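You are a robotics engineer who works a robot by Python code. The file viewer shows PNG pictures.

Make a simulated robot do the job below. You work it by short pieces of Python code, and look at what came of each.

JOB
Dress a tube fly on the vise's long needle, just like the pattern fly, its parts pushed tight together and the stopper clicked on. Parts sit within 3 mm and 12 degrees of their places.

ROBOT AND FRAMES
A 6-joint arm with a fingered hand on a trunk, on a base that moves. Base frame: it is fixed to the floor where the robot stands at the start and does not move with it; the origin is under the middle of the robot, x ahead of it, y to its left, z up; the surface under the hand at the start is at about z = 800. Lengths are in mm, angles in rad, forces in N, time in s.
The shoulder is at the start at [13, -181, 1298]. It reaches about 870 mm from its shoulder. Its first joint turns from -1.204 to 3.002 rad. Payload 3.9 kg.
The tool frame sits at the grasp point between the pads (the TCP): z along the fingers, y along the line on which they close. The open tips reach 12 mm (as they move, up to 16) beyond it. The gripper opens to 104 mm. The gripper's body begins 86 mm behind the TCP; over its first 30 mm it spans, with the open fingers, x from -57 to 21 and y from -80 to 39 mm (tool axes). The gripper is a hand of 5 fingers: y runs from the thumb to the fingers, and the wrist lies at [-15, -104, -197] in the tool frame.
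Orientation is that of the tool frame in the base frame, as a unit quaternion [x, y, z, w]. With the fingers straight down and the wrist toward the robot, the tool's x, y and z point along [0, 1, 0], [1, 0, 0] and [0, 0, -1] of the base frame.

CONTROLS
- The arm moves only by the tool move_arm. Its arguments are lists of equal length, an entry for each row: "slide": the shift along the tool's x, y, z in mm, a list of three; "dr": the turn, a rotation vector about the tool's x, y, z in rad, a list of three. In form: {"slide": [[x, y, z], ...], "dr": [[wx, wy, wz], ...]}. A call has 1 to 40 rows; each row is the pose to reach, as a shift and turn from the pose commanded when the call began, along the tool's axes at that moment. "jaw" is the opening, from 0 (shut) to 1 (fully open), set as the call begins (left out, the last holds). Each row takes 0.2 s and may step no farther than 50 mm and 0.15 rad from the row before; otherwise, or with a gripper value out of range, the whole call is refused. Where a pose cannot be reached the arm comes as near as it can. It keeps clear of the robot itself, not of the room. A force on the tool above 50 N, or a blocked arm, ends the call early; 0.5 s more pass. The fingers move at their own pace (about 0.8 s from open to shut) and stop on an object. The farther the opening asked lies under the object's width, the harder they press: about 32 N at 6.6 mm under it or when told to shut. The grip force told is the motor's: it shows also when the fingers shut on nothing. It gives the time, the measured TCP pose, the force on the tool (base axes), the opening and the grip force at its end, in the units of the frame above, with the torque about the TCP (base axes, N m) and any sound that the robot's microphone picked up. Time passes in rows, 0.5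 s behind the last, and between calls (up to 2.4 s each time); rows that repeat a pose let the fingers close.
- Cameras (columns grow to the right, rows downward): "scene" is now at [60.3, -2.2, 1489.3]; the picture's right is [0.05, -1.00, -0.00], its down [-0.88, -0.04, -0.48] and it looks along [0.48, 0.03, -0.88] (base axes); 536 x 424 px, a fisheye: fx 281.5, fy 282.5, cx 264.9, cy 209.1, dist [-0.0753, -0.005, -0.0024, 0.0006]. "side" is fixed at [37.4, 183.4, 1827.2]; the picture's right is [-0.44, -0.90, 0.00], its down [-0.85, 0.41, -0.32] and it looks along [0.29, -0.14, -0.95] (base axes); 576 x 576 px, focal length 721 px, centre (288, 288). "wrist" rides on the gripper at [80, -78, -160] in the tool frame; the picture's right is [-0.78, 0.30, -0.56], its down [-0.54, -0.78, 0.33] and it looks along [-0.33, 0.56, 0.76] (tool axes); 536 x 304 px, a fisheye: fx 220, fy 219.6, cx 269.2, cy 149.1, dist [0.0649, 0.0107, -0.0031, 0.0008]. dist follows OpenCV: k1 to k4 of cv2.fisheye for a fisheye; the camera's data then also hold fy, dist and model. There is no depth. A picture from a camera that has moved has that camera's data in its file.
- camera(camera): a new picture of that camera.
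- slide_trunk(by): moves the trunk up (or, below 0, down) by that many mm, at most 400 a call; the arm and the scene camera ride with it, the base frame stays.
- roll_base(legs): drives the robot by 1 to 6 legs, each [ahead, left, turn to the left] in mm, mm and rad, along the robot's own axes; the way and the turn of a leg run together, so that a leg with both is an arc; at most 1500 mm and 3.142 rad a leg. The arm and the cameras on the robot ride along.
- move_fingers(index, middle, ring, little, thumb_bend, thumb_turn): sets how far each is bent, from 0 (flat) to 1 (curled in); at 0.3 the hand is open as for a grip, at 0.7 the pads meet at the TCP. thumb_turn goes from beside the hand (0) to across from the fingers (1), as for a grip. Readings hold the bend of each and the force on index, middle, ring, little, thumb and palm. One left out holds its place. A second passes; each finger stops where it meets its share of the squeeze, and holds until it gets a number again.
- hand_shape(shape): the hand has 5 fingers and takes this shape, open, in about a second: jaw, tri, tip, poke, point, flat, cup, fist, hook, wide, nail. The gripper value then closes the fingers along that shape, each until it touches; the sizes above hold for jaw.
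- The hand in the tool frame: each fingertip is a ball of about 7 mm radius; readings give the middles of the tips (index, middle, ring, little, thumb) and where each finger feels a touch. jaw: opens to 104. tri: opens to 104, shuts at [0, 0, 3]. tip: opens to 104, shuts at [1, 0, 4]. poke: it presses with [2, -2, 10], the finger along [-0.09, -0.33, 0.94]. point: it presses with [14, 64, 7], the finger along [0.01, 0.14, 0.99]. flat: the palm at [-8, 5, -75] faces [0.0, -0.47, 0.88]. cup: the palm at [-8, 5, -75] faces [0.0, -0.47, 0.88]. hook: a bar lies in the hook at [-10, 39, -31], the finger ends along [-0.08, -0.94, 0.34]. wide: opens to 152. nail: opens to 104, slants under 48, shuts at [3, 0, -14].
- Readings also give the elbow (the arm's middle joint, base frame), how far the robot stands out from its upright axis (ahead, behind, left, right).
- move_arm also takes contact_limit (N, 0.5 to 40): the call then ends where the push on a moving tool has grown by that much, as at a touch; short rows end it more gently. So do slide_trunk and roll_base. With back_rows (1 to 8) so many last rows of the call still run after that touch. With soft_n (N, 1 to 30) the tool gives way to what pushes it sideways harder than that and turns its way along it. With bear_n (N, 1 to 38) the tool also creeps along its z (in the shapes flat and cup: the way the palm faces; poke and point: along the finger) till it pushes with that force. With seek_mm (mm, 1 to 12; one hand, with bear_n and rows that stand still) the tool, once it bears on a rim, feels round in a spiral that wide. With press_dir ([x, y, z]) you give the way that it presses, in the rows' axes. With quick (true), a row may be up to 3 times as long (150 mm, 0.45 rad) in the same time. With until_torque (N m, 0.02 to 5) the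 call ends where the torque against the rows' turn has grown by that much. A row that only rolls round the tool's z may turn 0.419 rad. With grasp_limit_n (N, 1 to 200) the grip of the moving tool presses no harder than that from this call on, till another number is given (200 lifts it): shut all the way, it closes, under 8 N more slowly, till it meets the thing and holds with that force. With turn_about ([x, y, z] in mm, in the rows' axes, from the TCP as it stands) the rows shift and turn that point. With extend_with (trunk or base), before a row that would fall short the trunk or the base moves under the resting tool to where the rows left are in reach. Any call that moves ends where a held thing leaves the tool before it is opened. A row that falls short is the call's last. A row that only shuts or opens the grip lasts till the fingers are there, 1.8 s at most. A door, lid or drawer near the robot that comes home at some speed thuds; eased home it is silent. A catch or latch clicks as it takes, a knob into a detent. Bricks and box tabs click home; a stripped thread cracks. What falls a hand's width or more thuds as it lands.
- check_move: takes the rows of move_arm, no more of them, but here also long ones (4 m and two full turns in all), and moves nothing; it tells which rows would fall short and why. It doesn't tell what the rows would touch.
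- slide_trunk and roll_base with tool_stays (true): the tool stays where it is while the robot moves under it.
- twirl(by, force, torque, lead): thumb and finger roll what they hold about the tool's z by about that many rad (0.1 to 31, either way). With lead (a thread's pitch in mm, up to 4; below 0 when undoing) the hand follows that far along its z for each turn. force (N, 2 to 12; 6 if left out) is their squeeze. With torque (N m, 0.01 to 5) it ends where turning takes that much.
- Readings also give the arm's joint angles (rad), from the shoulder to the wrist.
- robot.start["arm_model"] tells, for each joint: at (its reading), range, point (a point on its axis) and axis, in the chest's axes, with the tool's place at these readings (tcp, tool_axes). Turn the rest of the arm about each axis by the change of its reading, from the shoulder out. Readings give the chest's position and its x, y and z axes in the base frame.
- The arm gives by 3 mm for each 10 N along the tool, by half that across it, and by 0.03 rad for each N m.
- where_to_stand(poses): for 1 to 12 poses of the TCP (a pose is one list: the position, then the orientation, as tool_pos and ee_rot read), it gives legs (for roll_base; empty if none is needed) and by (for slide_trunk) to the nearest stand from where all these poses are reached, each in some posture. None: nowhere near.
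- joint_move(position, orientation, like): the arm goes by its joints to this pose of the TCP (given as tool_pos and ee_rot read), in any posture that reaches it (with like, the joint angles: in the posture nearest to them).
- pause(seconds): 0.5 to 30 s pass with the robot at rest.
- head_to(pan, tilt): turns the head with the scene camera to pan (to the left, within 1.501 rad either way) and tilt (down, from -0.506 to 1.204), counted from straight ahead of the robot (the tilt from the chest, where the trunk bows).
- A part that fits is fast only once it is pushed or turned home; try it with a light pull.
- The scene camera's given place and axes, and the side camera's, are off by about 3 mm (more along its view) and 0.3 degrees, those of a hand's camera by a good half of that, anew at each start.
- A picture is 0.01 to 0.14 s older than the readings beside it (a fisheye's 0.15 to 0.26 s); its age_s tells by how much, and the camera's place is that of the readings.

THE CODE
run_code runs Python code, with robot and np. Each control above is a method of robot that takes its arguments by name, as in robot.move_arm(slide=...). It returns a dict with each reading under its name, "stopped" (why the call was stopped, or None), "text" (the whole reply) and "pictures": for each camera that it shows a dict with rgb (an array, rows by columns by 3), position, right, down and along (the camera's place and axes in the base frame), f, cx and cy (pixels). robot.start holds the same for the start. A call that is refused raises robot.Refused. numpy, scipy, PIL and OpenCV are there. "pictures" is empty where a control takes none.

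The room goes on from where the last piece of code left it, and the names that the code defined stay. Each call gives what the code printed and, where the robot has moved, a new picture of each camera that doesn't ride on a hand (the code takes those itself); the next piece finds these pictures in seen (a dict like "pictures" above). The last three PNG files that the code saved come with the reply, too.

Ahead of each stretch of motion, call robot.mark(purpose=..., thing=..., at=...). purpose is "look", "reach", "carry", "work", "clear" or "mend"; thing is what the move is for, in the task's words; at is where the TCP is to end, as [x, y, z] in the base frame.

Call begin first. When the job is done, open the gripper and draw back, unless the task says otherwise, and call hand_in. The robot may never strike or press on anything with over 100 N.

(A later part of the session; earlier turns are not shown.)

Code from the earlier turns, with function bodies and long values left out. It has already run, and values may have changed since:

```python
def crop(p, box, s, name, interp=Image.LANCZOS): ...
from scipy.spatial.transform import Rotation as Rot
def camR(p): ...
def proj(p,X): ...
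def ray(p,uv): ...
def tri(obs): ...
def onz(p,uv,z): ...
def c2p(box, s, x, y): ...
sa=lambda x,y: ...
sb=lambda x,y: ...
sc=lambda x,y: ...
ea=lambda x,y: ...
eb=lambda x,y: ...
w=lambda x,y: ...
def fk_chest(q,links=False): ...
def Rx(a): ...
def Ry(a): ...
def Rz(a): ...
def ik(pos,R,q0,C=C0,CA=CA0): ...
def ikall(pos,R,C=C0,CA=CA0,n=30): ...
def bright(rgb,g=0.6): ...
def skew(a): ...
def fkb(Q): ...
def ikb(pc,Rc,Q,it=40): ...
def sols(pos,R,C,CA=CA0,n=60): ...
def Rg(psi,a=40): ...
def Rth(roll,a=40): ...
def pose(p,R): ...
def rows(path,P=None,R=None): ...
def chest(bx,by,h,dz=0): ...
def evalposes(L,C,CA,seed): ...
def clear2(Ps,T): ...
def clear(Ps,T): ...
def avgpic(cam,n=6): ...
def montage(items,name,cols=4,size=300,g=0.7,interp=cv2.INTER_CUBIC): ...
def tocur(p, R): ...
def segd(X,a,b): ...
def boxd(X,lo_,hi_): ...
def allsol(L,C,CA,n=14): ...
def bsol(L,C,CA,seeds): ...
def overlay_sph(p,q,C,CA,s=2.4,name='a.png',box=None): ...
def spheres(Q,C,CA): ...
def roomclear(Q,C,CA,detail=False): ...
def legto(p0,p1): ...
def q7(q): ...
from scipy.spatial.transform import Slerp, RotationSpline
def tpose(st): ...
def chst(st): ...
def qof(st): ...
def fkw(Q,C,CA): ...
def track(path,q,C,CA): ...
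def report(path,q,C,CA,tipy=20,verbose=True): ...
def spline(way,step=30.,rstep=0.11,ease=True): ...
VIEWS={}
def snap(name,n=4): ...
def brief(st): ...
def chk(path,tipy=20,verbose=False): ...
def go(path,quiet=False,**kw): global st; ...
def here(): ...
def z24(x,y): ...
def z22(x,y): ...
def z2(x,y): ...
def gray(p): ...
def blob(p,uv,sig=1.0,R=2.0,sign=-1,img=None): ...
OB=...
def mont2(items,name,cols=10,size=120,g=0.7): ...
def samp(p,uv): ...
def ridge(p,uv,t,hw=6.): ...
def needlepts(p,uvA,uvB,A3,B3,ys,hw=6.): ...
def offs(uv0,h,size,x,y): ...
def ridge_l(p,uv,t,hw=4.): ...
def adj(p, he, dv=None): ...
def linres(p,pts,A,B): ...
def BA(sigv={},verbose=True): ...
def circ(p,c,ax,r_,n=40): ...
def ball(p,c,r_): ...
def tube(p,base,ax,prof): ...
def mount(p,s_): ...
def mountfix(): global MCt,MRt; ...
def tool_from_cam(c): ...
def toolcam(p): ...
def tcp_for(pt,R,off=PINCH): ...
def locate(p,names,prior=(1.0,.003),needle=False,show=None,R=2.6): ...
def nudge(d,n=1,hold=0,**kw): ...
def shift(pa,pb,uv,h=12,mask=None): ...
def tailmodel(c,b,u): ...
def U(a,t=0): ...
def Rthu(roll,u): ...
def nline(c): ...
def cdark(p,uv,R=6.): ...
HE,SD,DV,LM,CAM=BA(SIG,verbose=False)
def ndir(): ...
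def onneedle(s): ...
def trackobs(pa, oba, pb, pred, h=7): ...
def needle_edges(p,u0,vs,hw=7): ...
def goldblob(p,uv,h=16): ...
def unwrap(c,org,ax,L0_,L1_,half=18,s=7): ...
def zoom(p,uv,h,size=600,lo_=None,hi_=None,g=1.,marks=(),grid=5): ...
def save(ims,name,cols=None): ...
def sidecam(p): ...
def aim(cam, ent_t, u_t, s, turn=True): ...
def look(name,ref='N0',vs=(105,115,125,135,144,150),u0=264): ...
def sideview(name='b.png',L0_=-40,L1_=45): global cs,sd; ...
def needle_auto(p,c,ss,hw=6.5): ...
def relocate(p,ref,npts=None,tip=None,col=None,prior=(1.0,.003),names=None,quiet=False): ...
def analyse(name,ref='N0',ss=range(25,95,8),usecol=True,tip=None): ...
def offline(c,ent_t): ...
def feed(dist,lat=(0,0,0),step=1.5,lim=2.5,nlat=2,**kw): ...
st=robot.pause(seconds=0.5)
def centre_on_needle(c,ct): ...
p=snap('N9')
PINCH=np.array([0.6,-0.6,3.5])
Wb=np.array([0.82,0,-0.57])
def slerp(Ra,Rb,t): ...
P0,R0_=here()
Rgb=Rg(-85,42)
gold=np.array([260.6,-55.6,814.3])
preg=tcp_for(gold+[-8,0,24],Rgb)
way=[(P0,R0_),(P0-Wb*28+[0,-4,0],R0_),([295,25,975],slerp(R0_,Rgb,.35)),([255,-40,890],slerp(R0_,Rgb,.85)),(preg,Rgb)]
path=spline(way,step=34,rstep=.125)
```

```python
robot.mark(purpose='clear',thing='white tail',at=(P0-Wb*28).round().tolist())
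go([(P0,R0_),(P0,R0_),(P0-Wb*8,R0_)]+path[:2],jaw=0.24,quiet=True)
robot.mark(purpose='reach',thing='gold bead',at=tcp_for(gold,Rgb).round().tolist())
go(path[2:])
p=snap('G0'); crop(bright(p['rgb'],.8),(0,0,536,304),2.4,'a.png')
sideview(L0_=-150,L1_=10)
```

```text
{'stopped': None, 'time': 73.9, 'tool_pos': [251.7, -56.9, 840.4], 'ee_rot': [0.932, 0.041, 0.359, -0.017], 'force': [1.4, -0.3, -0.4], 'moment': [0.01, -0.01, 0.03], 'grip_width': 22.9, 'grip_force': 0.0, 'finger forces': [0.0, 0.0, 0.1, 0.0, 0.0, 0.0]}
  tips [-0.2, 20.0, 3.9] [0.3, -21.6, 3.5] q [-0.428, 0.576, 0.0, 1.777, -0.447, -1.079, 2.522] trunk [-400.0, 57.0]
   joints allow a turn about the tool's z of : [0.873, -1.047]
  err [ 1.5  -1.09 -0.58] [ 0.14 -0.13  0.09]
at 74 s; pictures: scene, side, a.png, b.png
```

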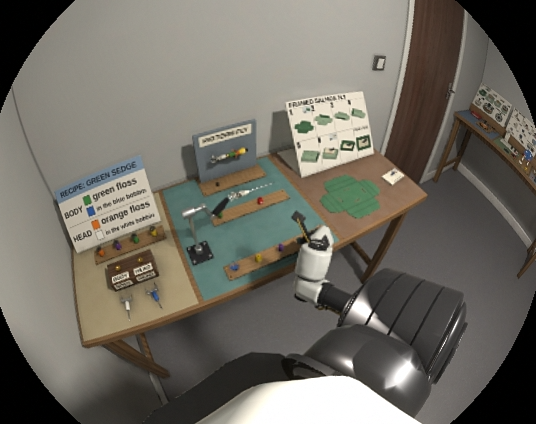

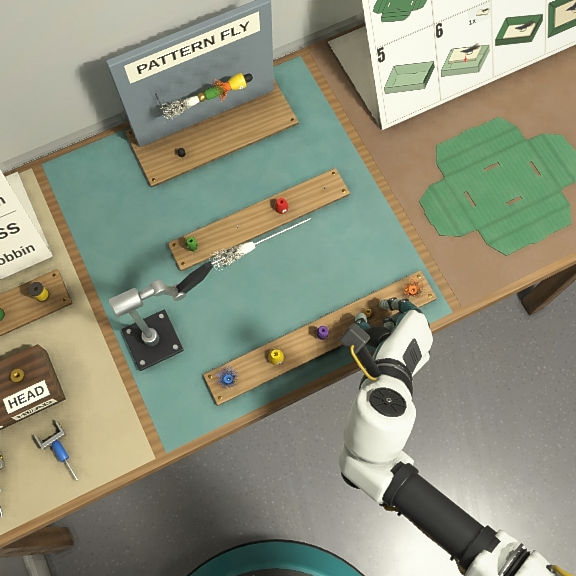

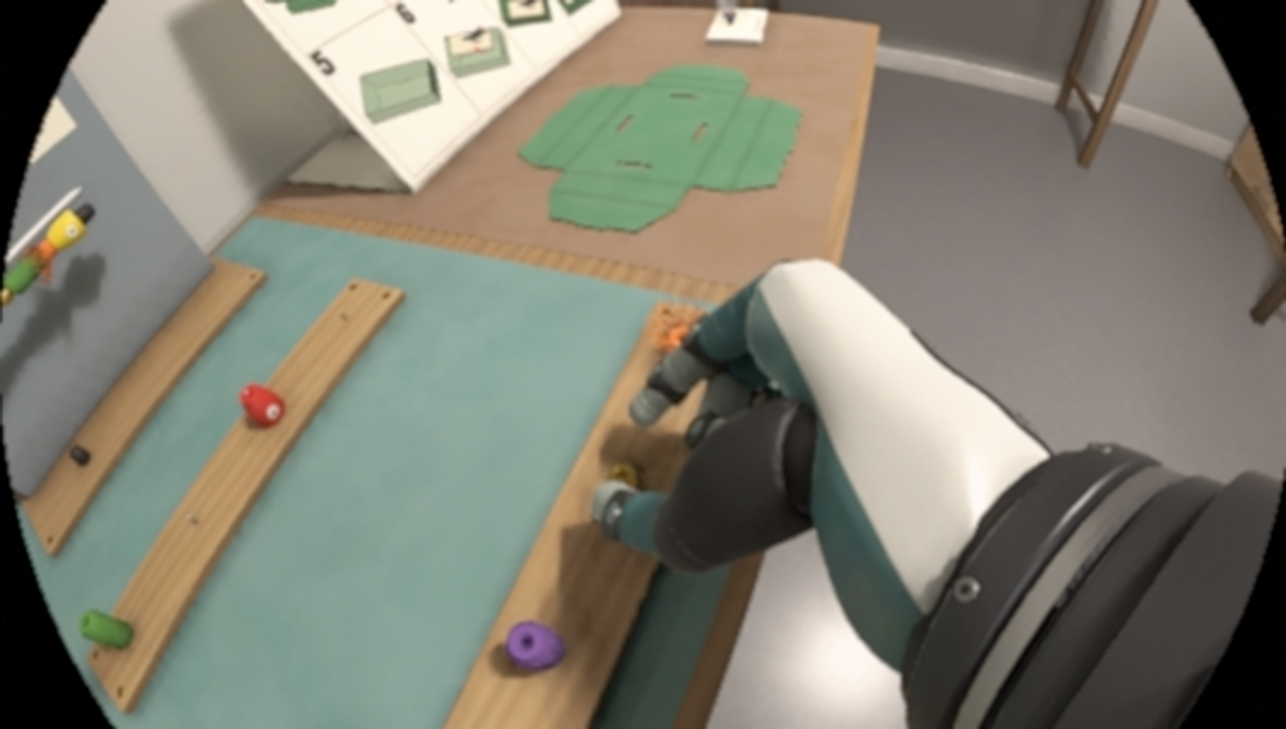

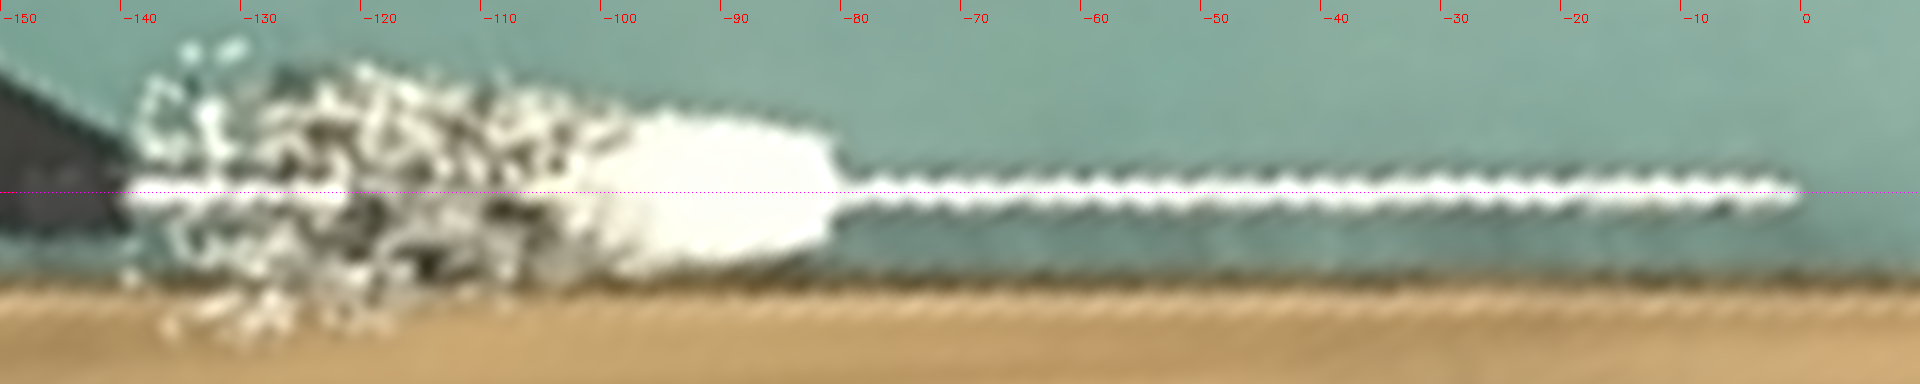

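```python
p=VIEWS['G0']
OB['G0']={k:blob(p,uv,sig=1.1,R=1.5) for k,uv in dict(fB=z24(120,691),fC=z24(386,296),fD=z24(353,287),pA=z24(50,540),pB=z24(252,276),purph=z24(527,642)).items()}
OB['G0']['d5']=cdark(p,z24(323,63),7); OB['G0']['peye']=blob(p,z24(73,232),sig=.7,R=1)
save([zoom(p,z24(622,474),12,size=400,g=.7),zoom(p,z24(533,645),16,size=400,g=.7,marks=[OB['G0']['purph']]),zoom(p,z24(78,190),10,size=400)],'a.png')
SIG={v:(0.9,.003) for v in OB}; SIG['S0']=(1.5,.003)
HE,SD,DV,LM,CAM_=BA(SIG); CAM.update(CAM_); mountfix()
print({k:(proj(CAM['G0'],LM[k])-OB['G0'][k]).round(1).tolist() for k in OB['G0'] if k in LM}); print(proj(CAM['G0'],LM['tip']),proj(CAM['G0'],LM['goldh']))
```

```text
he [ 0.21  0.75 -0.17  0.23  0.54  1.71] +- [0.71 0.76 0.77 1.51 1.59 1.74]
side [-0.75  0.79  1.07  2.39 -0.61  1.48] +- [1.82 1.69 2.19 1.67 1.78 1.93]
rms 0.48762374081249843
T0 [ 0.06 -0.31 -0.61  0.59  2.2  -0.46]
T1 [-0.05  1.09 -0.84 -0.92  0.65 -0.44]
T2 [ 0.02 -0.08  0.42  4.25 -2.89  7.48]
S0 [-0.53 -1.19  0.63 -1.94  0.21  3.02]
N0 [-0.19 -0.17 -0.14  0.73  0.81 -2.22]
T3 [ 0.66  0.4   0.09  0.76 -0.32 -1.68]
T4b [ 0.18 -0.93  0.59 -0.24 -1.56 -2.18]
G0 [-0.45  0.36  0.32 -0.55  0.46 -0.16]
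col [364.56  96.26 984.17] [0.95 0.75 0.76]
d1 [ 657.9  -236.87 1026.17] [1.79 1.2  1.19]
d5 [ 585.87 -237.66  913.68] [1.38 1.06 1.05]
d6 [ 587.57 -338.07  912.51] [1.48 1.32 1.17]
fA [486.28 158.95 807.94] [1.23 0.88 0.96]
fB [452.45 158.54 807.9 ] [1.13 0.85 0.94]
fC [ 454.72 -114.82  807.99] [1.09 0.81 0.92]
fD [ 488.44 -114.67  807.8 ] [1.13 0.82 0.93]
goldh [260.85 -55.75 817.05] [1.12 0.89 1.73]
greenh [468.24 133.95 835.7 ] [1.13 0.88 1.03]
nC [ 244.96 -151.7   807.94] [1.11 0.94 0.96]
orh [ 261.53 -130.24  818.2 ] [1.08 0.89 1.73]
pA [602.33 144.4  808.08] [1.36 0.92 1.13]
pB [603.44 -98.52 808.43] [1.37 0.87 1.1 ]
peye [618.54 -23.74 924.45] [1.48 0.79 0.87]
purph [260.5   20.21 834.33] [1.05 0.74 1.48]
redh [468.71 -16.04 830.99] [1.16 0.75 1.31]
tip [365.53  -8.43 984.15] [0.92 0.68 0.76]
{'fB': [0.1, 0.1], 'fC': [0.2, -0.0], 'fD': [0.0, -0.1], 'pA': [0.0, 0.1], 'pB': [-0.1, 0.1], 'purph': [-0.3, 0.0], 'd5': [0.2, -0.1], 'peye': [-0.1, -0.1]}
[34.31 77.3 ] [259.3  196.61]
at 74 s; pictures: a.png
```

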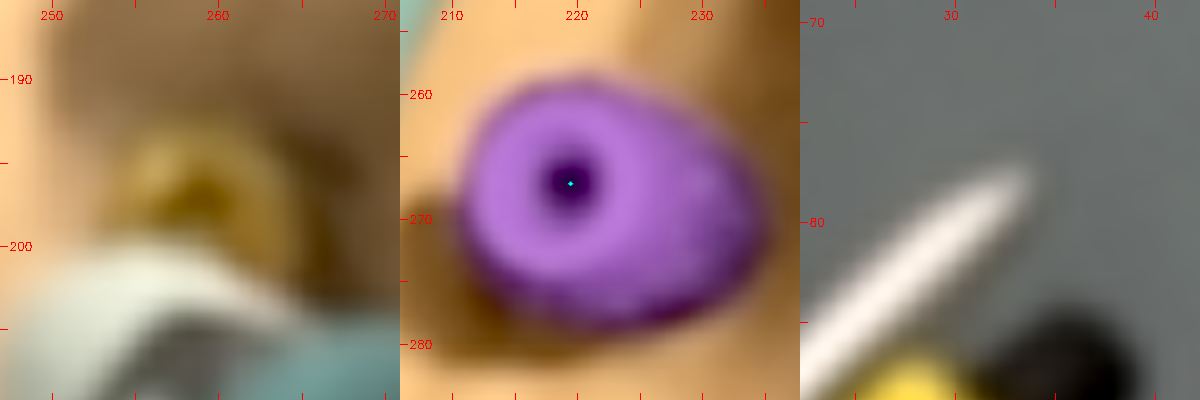

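```python
def moveto_map(cam,pt,off=None,via=None,step=10,**kw):
    P,R=tool_from_cam(cam); d=np.array(pt,float)-(P+R@(PINCH if off is None else off)); P0,R0_=here()
    way=[(P0,R0_)]+([(P0+d+via,R0_)] if via is not None else [])+[(P0+d,R0_)]
    return go(spline(way,step=step)+[way[-1]],**kw)
gold=np.array([260.6,-55.6,814.4])
moveto_map(CAM['G0'],gold,via=np.array([-1,0,8]),step=7,contact_limit=3)
p=snap('G1'); c=relocate(p,'G0'); CAM['G1']=c
P,R=tool_from_cam(c); print('left',gold-(P+R@PINCH))
tc=toolcam(p); gb=np.r_[gold[:2],807.6]; ft=st['fingertips']
def beadm(c,b,u): return [ball(c,b+5*np.array(u),6),circ(c,b+10*np.array(u),u,2.2)]
save([zoom(p,(262,186),22,g=.7),zoom(p,(262,186),22,g=.7,marks=beadm(c,gb,[0,0,1])+[proj(tc,[ft[0],ft[4]]),proj(tc,PINCH)])],'a.png')
```

```text
{'stopped': "stopped in row 6: the force on the tool changed by as much as was asked; the commanded pose now lies on the row's line, as far along as the tool got", 'time': 76.0, 'tool_pos': [257.3, -57.9, 820.0], 'ee_rot': [0.933, 0.04, 0.358, -0.017], 'force': [-0.4, -0.7, 0.7], 'moment': [-0.01, 0.04, 0.01], 'grip_width': 25.8, 'grip_force': 0.1, 'finger forces': [0.1, 0.0, 0.0, 0.1, 0.1, 0.1]}
  tips [0.9, 18.2, 4.1] [-0.1, -20.8, 3.5] q [-0.384, 0.532, 0.0, 1.686, -0.487, -1.018, 2.519] trunk [-400.0, 57.0]
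   joints allow a turn about the tool's z of : [0.873, -1.047]
   stopped in row 6 : the force on the tool changed by as much as was asked; the commanded pose now lies on the row's line, as far along as the tool got
  err [-0.53 -0.29  4.05] [ 0.03  0.15 -0.11]
reloc [-0.5   0.28  1.45  1.85  0.73 -0.14] {'fC': [0.0, -0.0], 'fD': [0.3, -0.0], 'pA': [-4.8, 8.6], 'pB': [0.3, -0.1], 'purph': [-0.2, -0.1], 'd5': [0.1, -0.2], 'peye': [0.1, 0.2]} col None line None
left [ 0.46  0.03 -4.84]
at 76 s; pictures: scene, side, a.png
```

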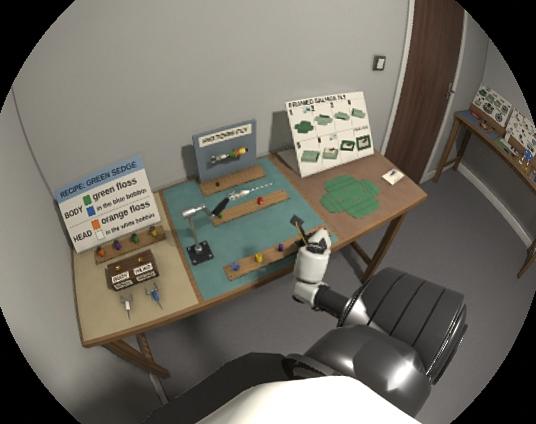

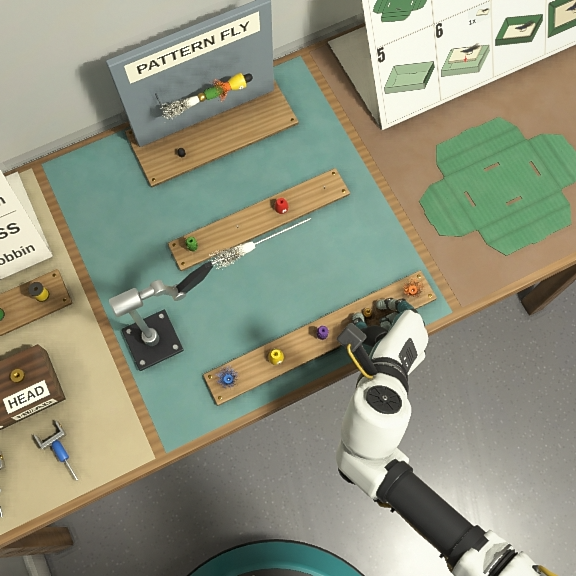

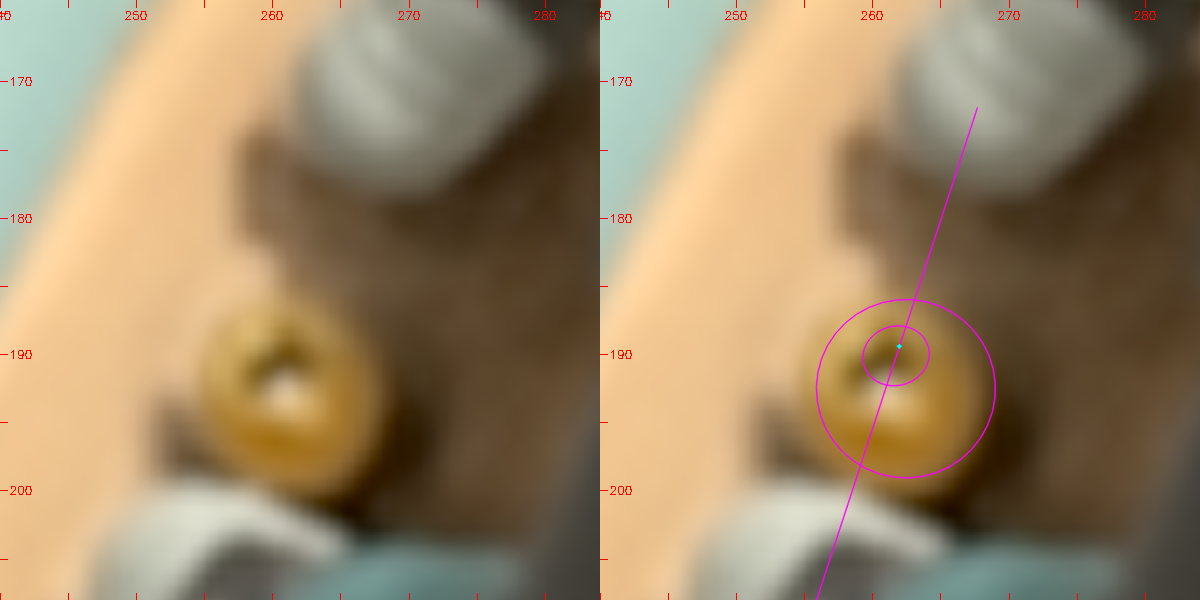

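```python
P0,R0_=here(); dn=(R0_.T@[0,0,-1]).tolist()
go([(P0,R0_)]*5,bear_n=2,press_dir=dn); print(st['text'])
p=snap('G2'); c=relocate(p,'G0',names=['fC','fD','pB','purph','d5','peye']); CAM['G2']=c
P,R=tool_from_cam(c); print('pinch',P+R@PINCH,'tips',[(P+R@np.array(t)).round(1) for t in st['fingertips']])
save([zoom(p,(262,186),30,g=.7),zoom(p,(262,186),30,g=.7,marks=beadm(c,gb,[0,0,1])+[proj(tc,[ft[0],ft[4]]),proj(tc,PINCH)])],'a.png')
sd=avgpic('side',3); save([zoom(sd,(370,315),36,g=.6)],'b.png')
```

```text
{'stopped': None, 'time': 77.6, 'tool_pos': [256.1, -58.7, 819.4], 'ee_rot': [0.933, 0.039, 0.358, -0.018], 'force': [0.4, 1.6, 2.9], 'moment': [0.06, -0.02, 0.02], 'grip_width': 24.1, 'grip_force': 0.2, 'finger forces': [0.0, 0.1, 0.1, 0.0, 2.2, 0.0]}
  tips [0.1, 15.9, 3.2] [1.9, -18.0, 3.1] q [-0.384, 0.529, 0.0, 1.682, -0.489, -1.014, 2.52] trunk [-400.0, 57.0]
   mean force : [-0.08, 0.27, 1.58]
   touch : [None, None, None, None, [-5.6, -19.6, 11.7]]
   joints allow a turn about the tool's z of : [0.873, -1.047]
  err [-1.2 -0.8 -0.6] [ 0.15  0.01 -0.07]
time: 77.6
tool_pos: [256.1, -58.7, 819.4]
ee_rot: [0.933, 0.039, 0.358, -0.018]
force: [0.4, 1.6, 2.9]
mean force: [-0.08, 0.27, 1.58]
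moment: [0.06, -0.02, 0.02]
grip_width: 24.1
grip_force: 0.2
shape: tip
bend: [0.63, 0.95, 0.97, 0.98, 0.62, 1.0]
finger forces: [0.0, 0.1, 0.1, 0.0, 2.2, 0.0]
fingertips: [[0.1, 15.9, 3.2], [-8.5, -3.7, -50.4], [-24.7, -6.7, -58.3], [-35.7, -7.7, -64.0], [1.9, -18.0, 3.1]]
touch: [-, -, -, -, [-5.6, -19.6, 11.7]]
joint angles: [-0.384, 0.529, 0.0, 1.682, -0.489, -1.014, 2.52]
elbow: [-191.5, -14.8, 1021.1]
joints allow a turn about the tool's z of: [0.873, -1.047]
trunk travel left (down, up): [-400.0, 57.0]
robot x, y, heading: [-217.6, 338.3, 0.276]
stands out: [370.0, 301.0, 286.0, 552.0]
chest position: [-246.7, 327.1, 1296.9]
chest axes: [[0.9626, 0.2708, -0.009], [-0.2708, 0.9626, 0.003], [0.0095, -0.0005, 1.0]]
head pan, tilt: [-0.75, 0.799]
reloc [ 0.95 -0.05  0.08 -0.82 -0.35  0.22] {'fC': [-0.0, 0.0], 'fD': [0.1, 0.0], 'pB': [0.1, -0.1], 'purph': [-0.0, -0.1], 'd5': [0.0, -0.0], 'peye': [-0.1, 0.1]} col None line None
pinch [260.32 -55.48 817.28] tips [array([261.2, -72. , 817.1]), array([217.3, -56.2, 851.2]), array([199.8, -54.7, 846.2]), array([187.8, -54.7, 843.1]), array([259.5, -38.1, 818.5])]
at 78 s; pictures: scene, side, a.png, b.png
```

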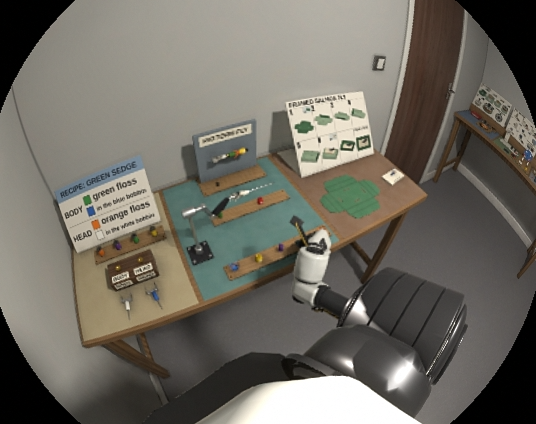

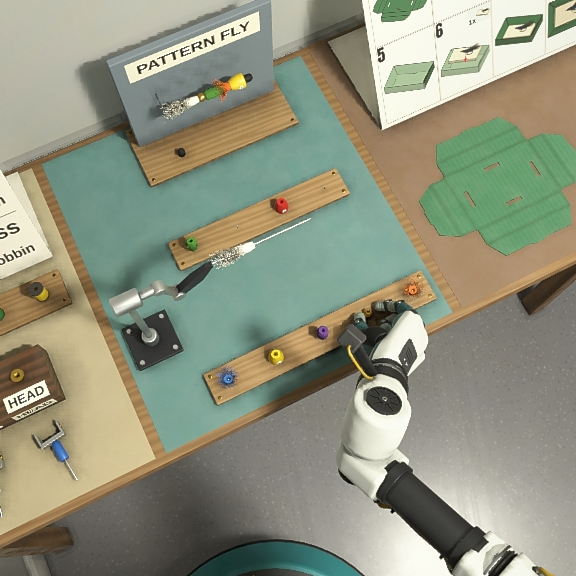

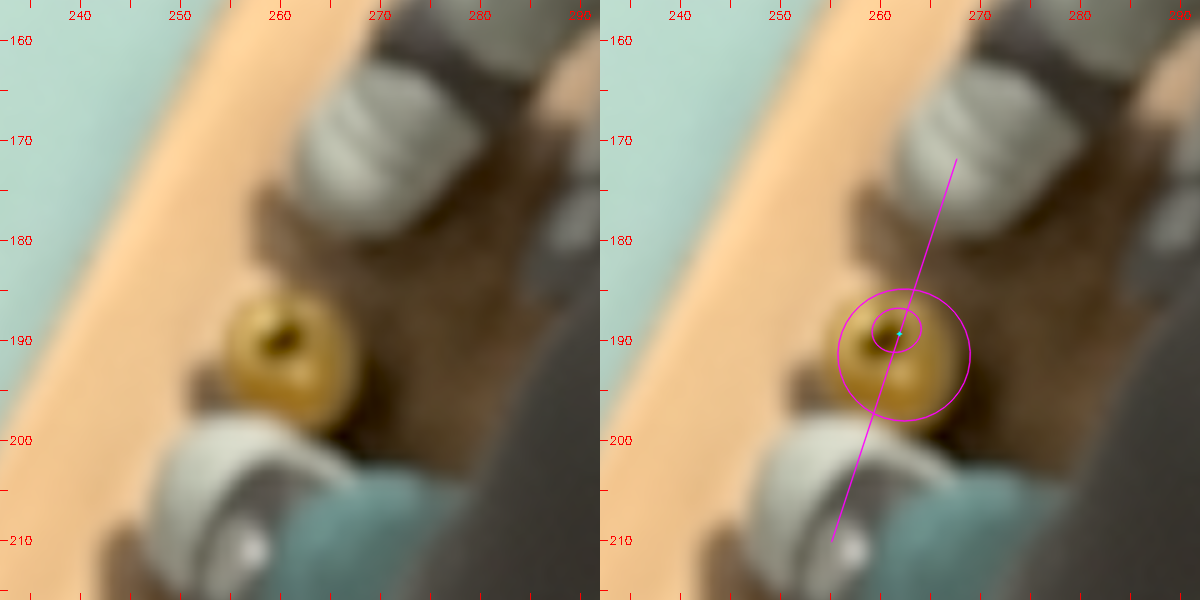

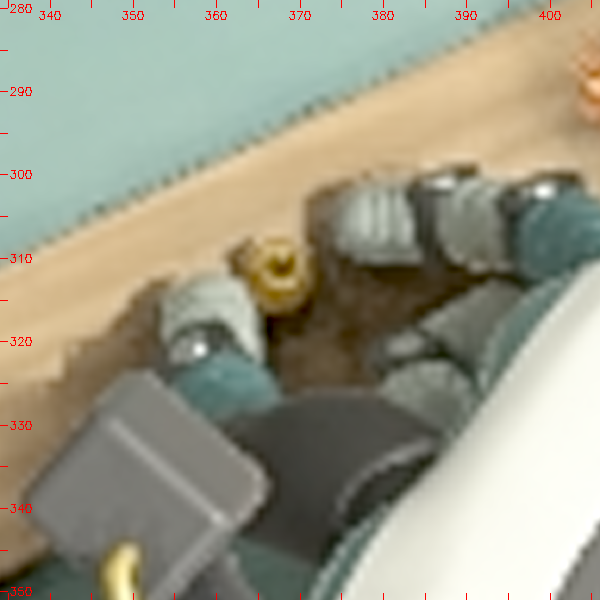

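```python
P0,R0_=here(); wdir=R0_@[np.cos(np.radians(42)),0,np.sin(np.radians(42))]
D=Rot.from_rotvec(wdir*np.radians(4)).as_matrix()
print('index drops by',((D@R0_-R0_)@[0,24,0])[2])
piv=P0+R0_@[-5.6,-14,11.7]
tg=(piv+D@(P0-piv)+[2.2,0,1.3],D@R0_)
assert ((D@R0_-R0_)@[0,24,0])[2]<0
go([(P0+[0.5,0,1.5],slerp(R0_,tg[1],.4)),tg,tg],quiet=True)
P0,R0_=here(); dn=(R0_.T@[0,0,-1]).tolist()
go([(P0,R0_)]*4,bear_n=1.5,press_dir=dn)
p=snap('G3'); c=relocate(p,'G0',names=['fC','fD','pB','purph','d5','peye']); CAM['G3']=c
P,R=tool_from_cam(c); gb=np.array([261.6,-55.1,807.4]); print('pinch',P+R@PINCH,'bead in tool',R.T@(gb+[0,0,5]-P))
ft=st['fingertips']
save([zoom(p,(262,186),24,g=.7),zoom(p,(262,186),24,g=.7,marks=beadm(c,gb,[0,0,1])+[proj(tc,[ft[0],ft[4]]),proj(tc,PINCH)])],'a.png')
```

```text
index drops by -1.673797573052637
{'stopped': None, 'time': 80.1, 'tool_pos': [258.4, -58.7, 821.2], 'ee_rot': [0.932, 0.027, 0.358, -0.048], 'force': [-0.3, 0.7, 2.2], 'moment': [-0.04, -0.02, 0.0], 'grip_width': 24.4, 'grip_force': 0.0, 'finger forces': [1.7, 0.1, 0.1, 0.1, 0.1, 0.0]}
  tips [0.2, 19.4, 4.0] [-0.2, -20.1, 2.4] q [-0.398, 0.574, 0.0, 1.71, -0.389, -1.009, 2.531] trunk [-400.0, 57.0]
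   mean force : [-0.09, 0.71, 2.63]
   touch : [[-5.6, 20.5, 10.5], None, None, None, None]
   joints allow a turn about the tool's z of : [0.873, -0.873]
  err [-0.2  0.6  0.8] [0. 0. 0.]
reloc [ 1.46  0.88 -0.19 -0.46  0.46 -1.21] {'fC': [-0.1, -0.0], 'fD': [0.0, 0.1], 'pB': [0.1, -0.2], 'purph': [-0.1, 0.0], 'd5': [-0.0, -0.0], 'peye': [0.1, 0.2]} col None line None
pinch [262.49 -56.14 819.64] bead in tool [-4.88 -1.19  8.38]
at 80 s; pictures: scene, side, a.png
```

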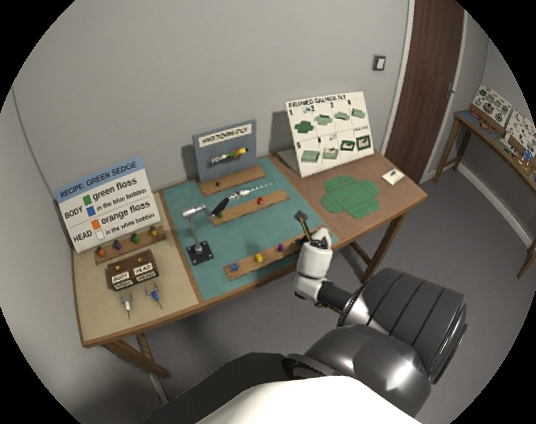

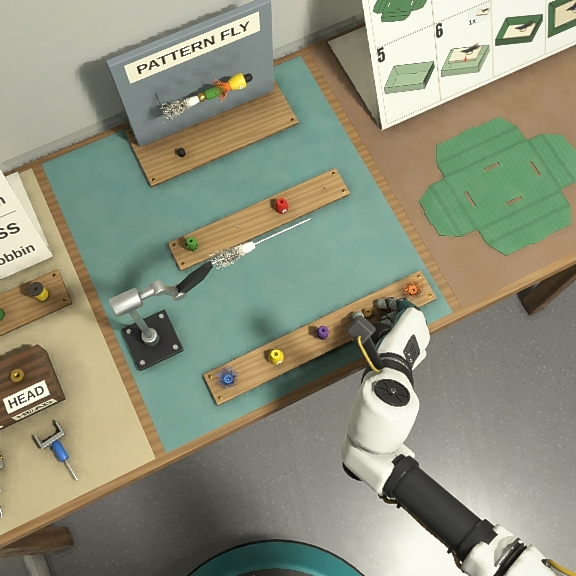

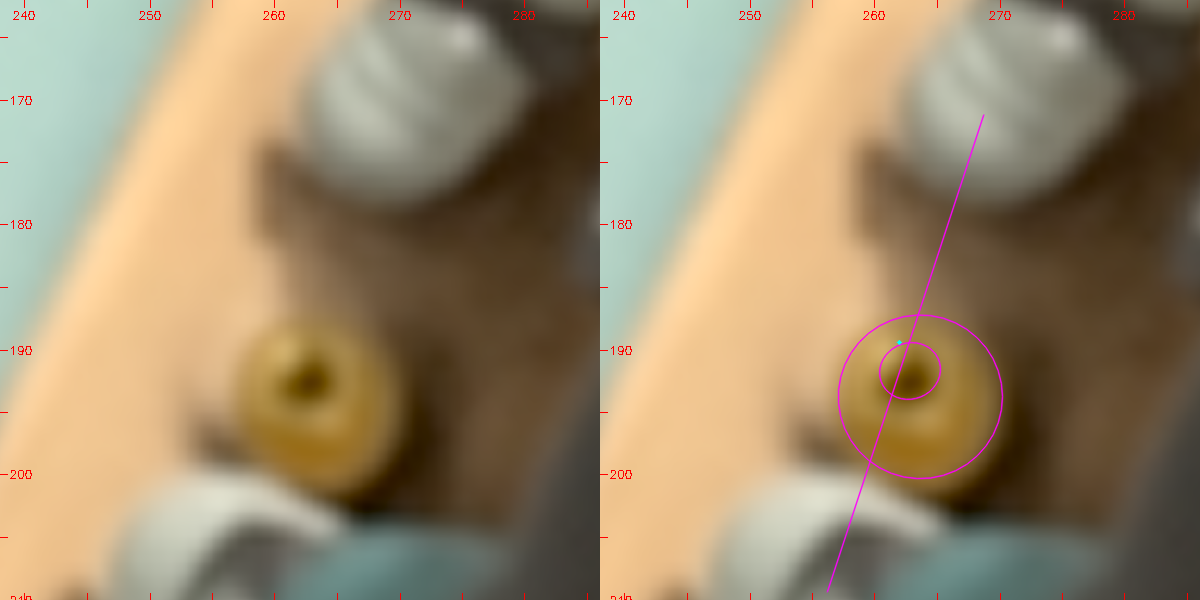

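```python
robot.mark(purpose='mend',thing='gold bead',at=[258,-58,819])
P0,R0_=here(); D=Rot.from_rotvec(wdir*np.radians(-3.7)).as_matrix()
tg=(P0+[-0.3,0.6,-0.8],D@R0_)
go([(P0+[0,0,0.3],slerp(R0_,tg[1],.5)),tg],quiet=True)
P0,R0_=here(); dn=(R0_.T@[0,0,-1]).tolist()
robot.mark(purpose='reach',thing='gold bead',at=[258,-58,819])
go([(P0,R0_)]*10,bear_n=2,press_dir=dn,jaw=0,grasp_limit_n=5)
p=snap('G4'); c=relocate(p,'G0',names=['fC','fD','pB','purph','d5','peye']); CAM['G4']=c
P,R=tool_from_cam(c); print('pinch',P+R@PINCH,'bead in tool',R.T@(gb+[0,0,5]-P))
ft=st['fingertips']
save([zoom(p,(262,186),24,g=.7),zoom(p,(262,186),24,g=.7,marks=beadm(c,gb,[0,0,1])+[proj(tc,[ft[0],ft[4]]),proj(tc,PINCH)])],'a.png')
sd=avgpic('side',3); save([zoom(sd,(370,315),24,g=.6)],'b.png')
```

```text
{'stopped': None, 'time': 84.4, 'tool_pos': [258.7, -57.2, 820.3], 'ee_rot': [0.933, 0.037, 0.357, -0.022], 'force': [-0.3, 1.4, 1.6], 'moment': [0.02, -0.01, 0.02], 'grip_width': 5.6, 'grip_force': 4.7, 'finger forces': [4.9, 0.0, 0.0, 0.1, 6.0, 0.1]}
  tips [0.9, 8.4, 3.5] [0.8, -11.8, 3.7] q [-0.379, 0.532, 0.0, 1.686, -0.473, -1.018, 2.513] trunk [-400.0, 57.0]
   mean force : [-0.37, 1.11, 2.04]
   touch : [[0.0, 4.3, 3.7], None, None, None, [-0.7, -7.0, 3.7]]
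   joints allow a turn about the tool's z of : [0.873, -1.047]
  err [ 0.4  1.6 -0.1] [ 0.15  0.01 -0.07]
reloc [ 1.28  0.63 -0.04 -0.77  0.34 -1.72] {'fC': [-0.0, 0.0], 'fD': [0.1, -0.0], 'pB': [-0.0, -0.0], 'purph': [-0.1, 0.0], 'd5': [0.0, -0.1], 'peye': [0.1, 0.1]} col None line None
pinch [261.77 -54.78 818.67] bead in tool [-3.73 -0.2   8.03]
at 84 s; pictures: scene, side, a.png, b.png
```

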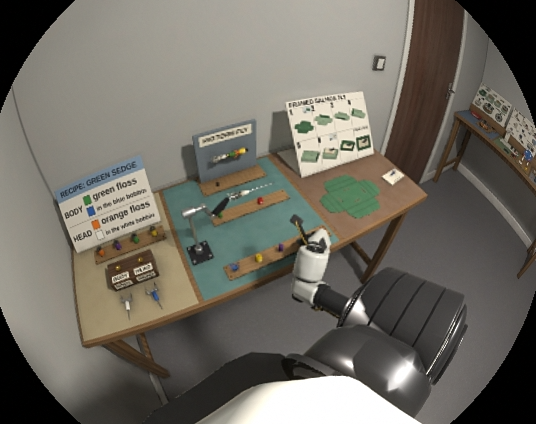

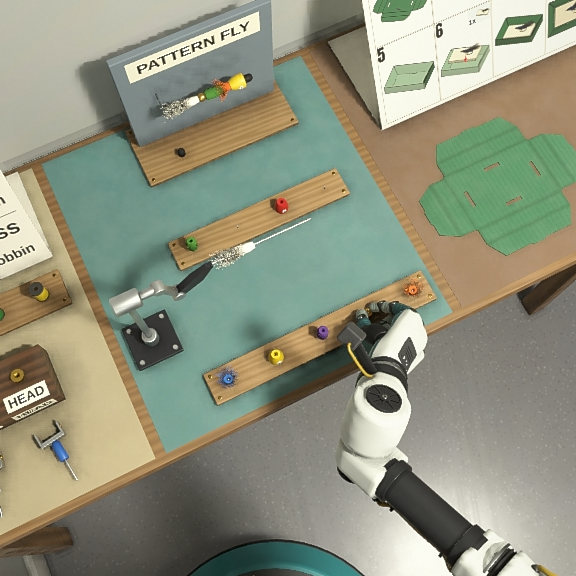

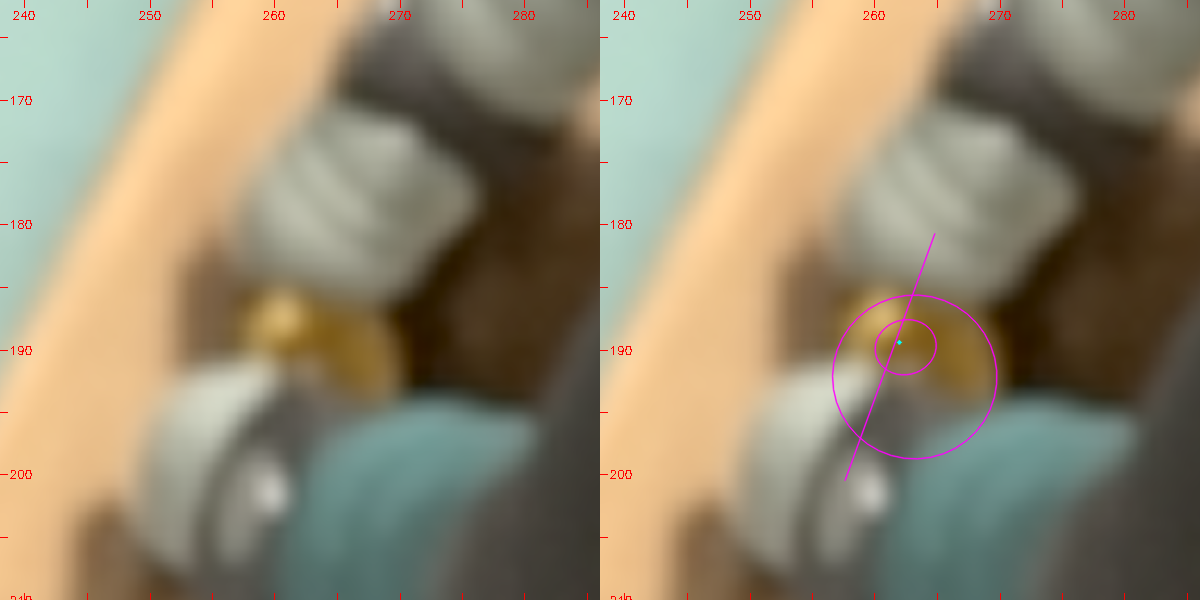

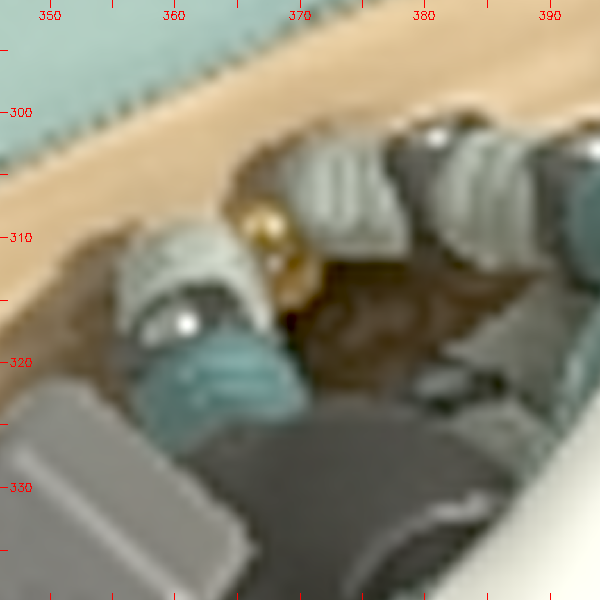

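```python
robot.mark(purpose='carry',thing='gold bead',at=[365,-25,986])
nudge([0,0,5.5],n=3,hold=2)
p=snap('G5'); c=relocate(p,'G0',names=['fC','fD','pB','purph','d5','peye']); CAM['G5']=c
P,R=tool_from_cam(c); print('pinch',P+R@PINCH)
sd0=sd; sd=avgpic('side',3)
save([zoom(VIEWS['G4'],(262,188),18,g=.7),zoom(p,(262,188),18,g=.7),zoom(sd0,(368,312),14,g=.6),zoom(sd,(368,312),14,g=.6)],'a.png',2)
```

```text
{'stopped': None, 'time': 85.7, 'tool_pos': [259.8, -58.4, 825.6], 'ee_rot': [0.933, 0.037, 0.357, -0.022], 'force': [1.0, 0.5, 1.2], 'moment': [0.0, -0.01, -0.03], 'grip_width': 4.2, 'grip_force': 3.0, 'finger forces': [0.3, 0.1, 0.0, 0.0, 1.4, 0.0]}
  tips [2.1, 3.9, 3.1] [1.1, -7.9, 2.0] q [-0.386, 0.545, 0.0, 1.705, -0.461, -1.031, 2.513] trunk [-400.0, 57.0]
   mean force : [0.0, 0.99, 1.23]
   touch : [[-2.8, 4.1, 8.2], None, None, None, [-2.2, -5.5, 5.5]]
   joints allow a turn about the tool's z of : [0.873, -1.047]
  err [ 1.1 -1.2 -0.2] [0. 0. 0.]
reloc [ 0.4   1.15 -0.15 -0.55  1.63 -0.62] {'fC': [-0.1, -0.1], 'fD': [0.0, 0.1], 'pB': [0.2, -0.1], 'purph': [-0.0, 0.0], 'd5': [0.1, -0.0], 'peye': [-0.0, 0.2]} col None line None
pinch [261.92 -55.61 822.99]
at 86 s; pictures: scene, side, a.png
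```

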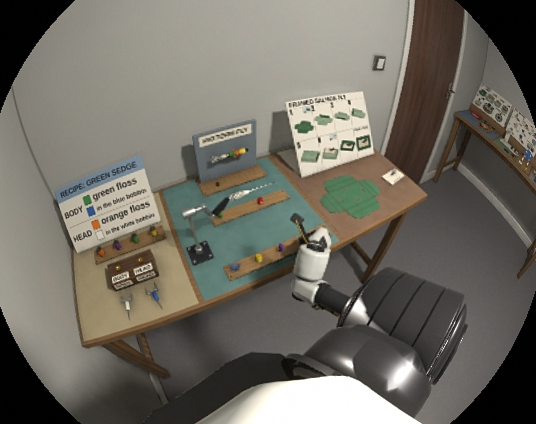

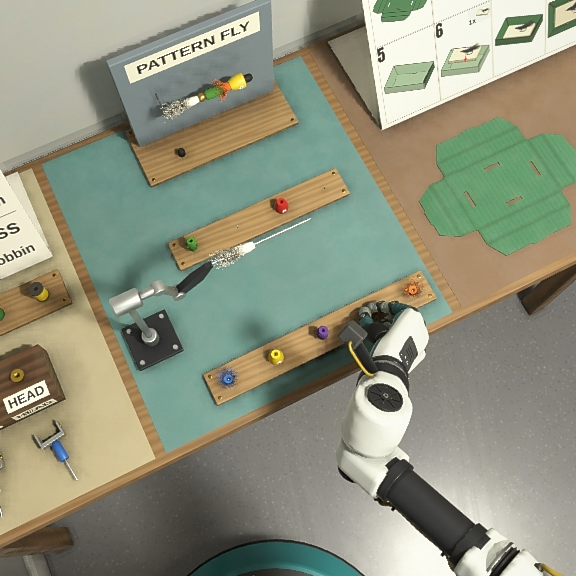

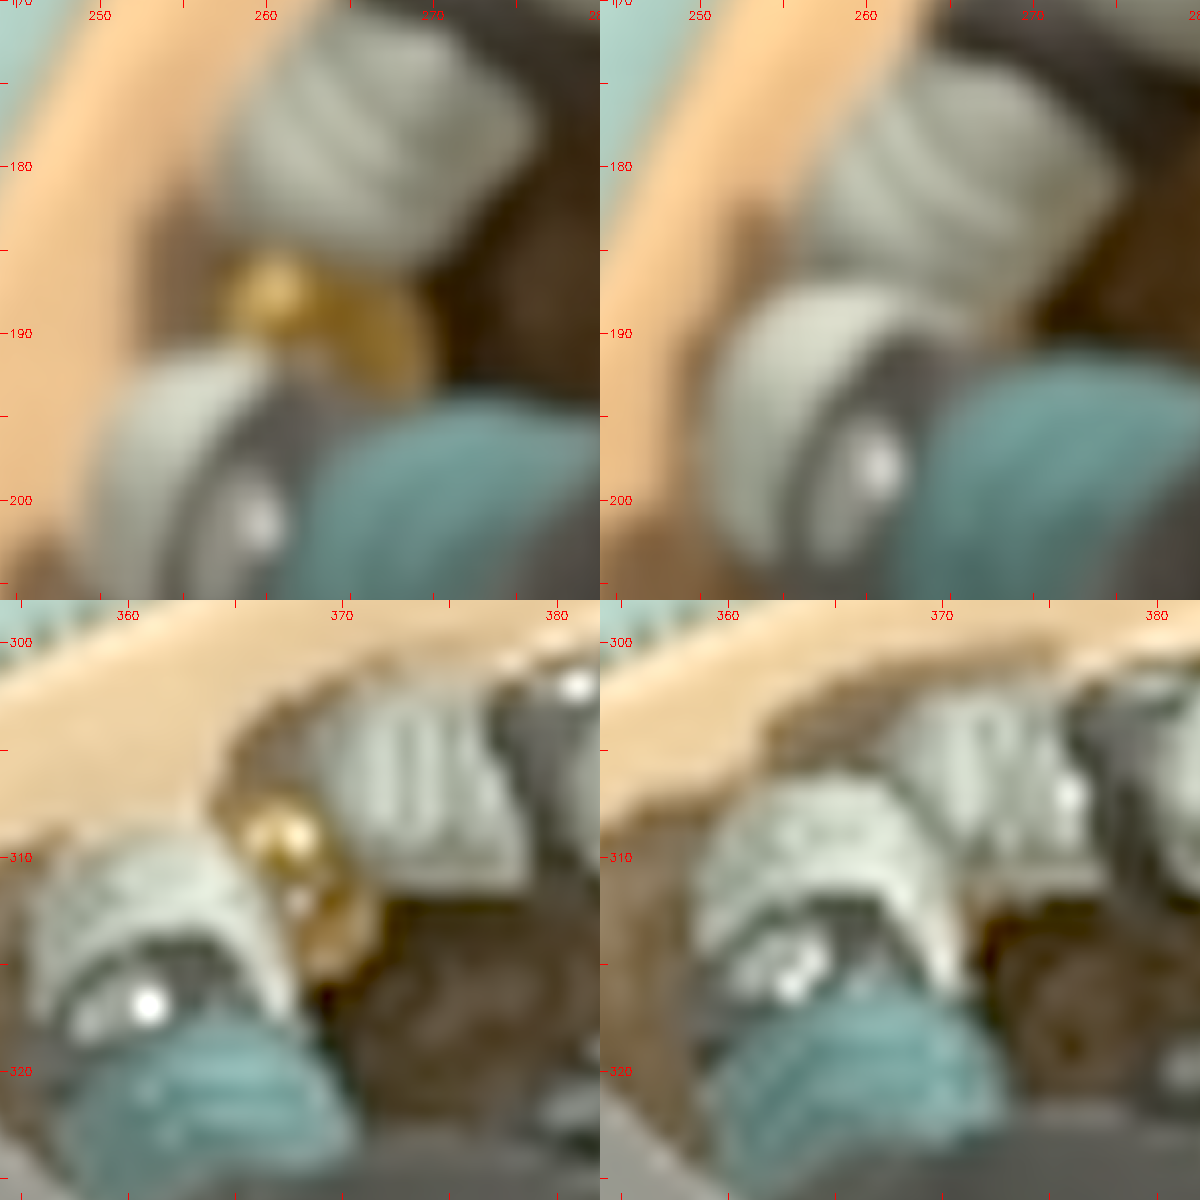

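```python
robot.mark(purpose='mend',thing='gold bead',at=[262,-57,848])
P0,R0_=here(); Rgb=Rg(-85,32)
go(spline([(P0,R0_),(P0+[0,0,10],slerp(R0_,Rgb,.2)),(np.array([263,-57.5,847]),Rgb)],step=10,rstep=.06),jaw=0.3,quiet=True)
st=robot.hand_shape(shape='nail')
P0,R0_=here()
go([(P0+[0,0,-2*i],R0_) for i in range(1,6)],jaw=0.22); print(st['text'])
p=snap('G6'); c=relocate(p,'G0',names=['fC','fD','pB','purph','d5','peye']); CAM['G6']=c
ft=st['fingertips']; tc=toolcam(p)
save([zoom(p,(274,190),44,g=.7),zoom(p,(274,190),44,g=.7,marks=beadm(c,gb,[0,0,1])+[ball(tc,ft[0],6),ball(tc,ft[4],6)])],'a.png')
sd=avgpic('side',3); save([zoom(sd,(372,315),32,g=.6)],'b.png')
```

```text
{'stopped': None, 'time': 89.6, 'tool_pos': [262.2, -56.2, 836.2], 'ee_rot': [0.96, 0.042, 0.278, -0.011], 'force': [1.0, -1.1, -0.6], 'moment': [-0.03, 0.0, 0.02], 'grip_width': 31.0, 'grip_force': 0.1, 'finger forces': [0.0, 0.1, 0.0, 0.0, 0.0, 0.0]}
  tips [2.1, 18.9, -14.1] [0.8, -24.1, -15.5] q [-0.307, 0.56, 0.0, 1.766, -0.305, -1.236, 2.271] trunk [-400.0, 57.0]
   joints allow a turn about the tool's z of : [1.047, -1.396]
  err [-0.3  1.  -0.1] [0. 0. 0.]
time: 89.6
tool_pos: [262.2, -56.2, 836.2]
ee_rot: [0.96, 0.042, 0.278, -0.011]
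force: [1.0, -1.1, -0.6]
moment: [-0.03, 0.0, 0.02]
grip_width: 31.0
grip_force: 0.1
shape: nail
bend: [0.71, 0.93, 0.95, 0.97, 0.48, 1.0]
finger forces: [0.0, 0.1, 0.0, 0.0, 0.0, 0.0]
fingertips: [[2.1, 18.9, -14.1], [-9.0, -4.4, -47.1], [-25.2, -7.2, -55.8], [-36.4, -7.7, -63.0], [0.8, -24.1, -15.5]]
joint angles: [-0.307, 0.56, 0.0, 1.766, -0.305, -1.236, 2.271]
elbow: [-168.0, -19.6, 1019.5]
joints allow a turn about the tool's z of: [1.047, -1.396]
trunk travel left (down, up): [-400.0, 57.0]
robot x, y, heading: [-217.6, 338.3, 0.276]
stands out: [368.0, 301.0, 286.0, 570.0]
chest position: [-245.2, 327.4, 1297.4]
chest axes: [[0.9626, 0.2708, -0.0093], [-0.2708, 0.9626, 0.0033], [0.0099, -0.0007, 1.0]]
head pan, tilt: [-0.75, 0.799]
reloc [ 0.74  1.06 -0.25  2.44 -2.26  1.23] {'fC': [-0.3, 0.1], 'fD': [-0.1, 0.3], 'pB': [0.2, -0.4], 'purph': [0.0, -0.0]} col None line None
at 90 s; pictures: scene, side, a.png, b.png
```

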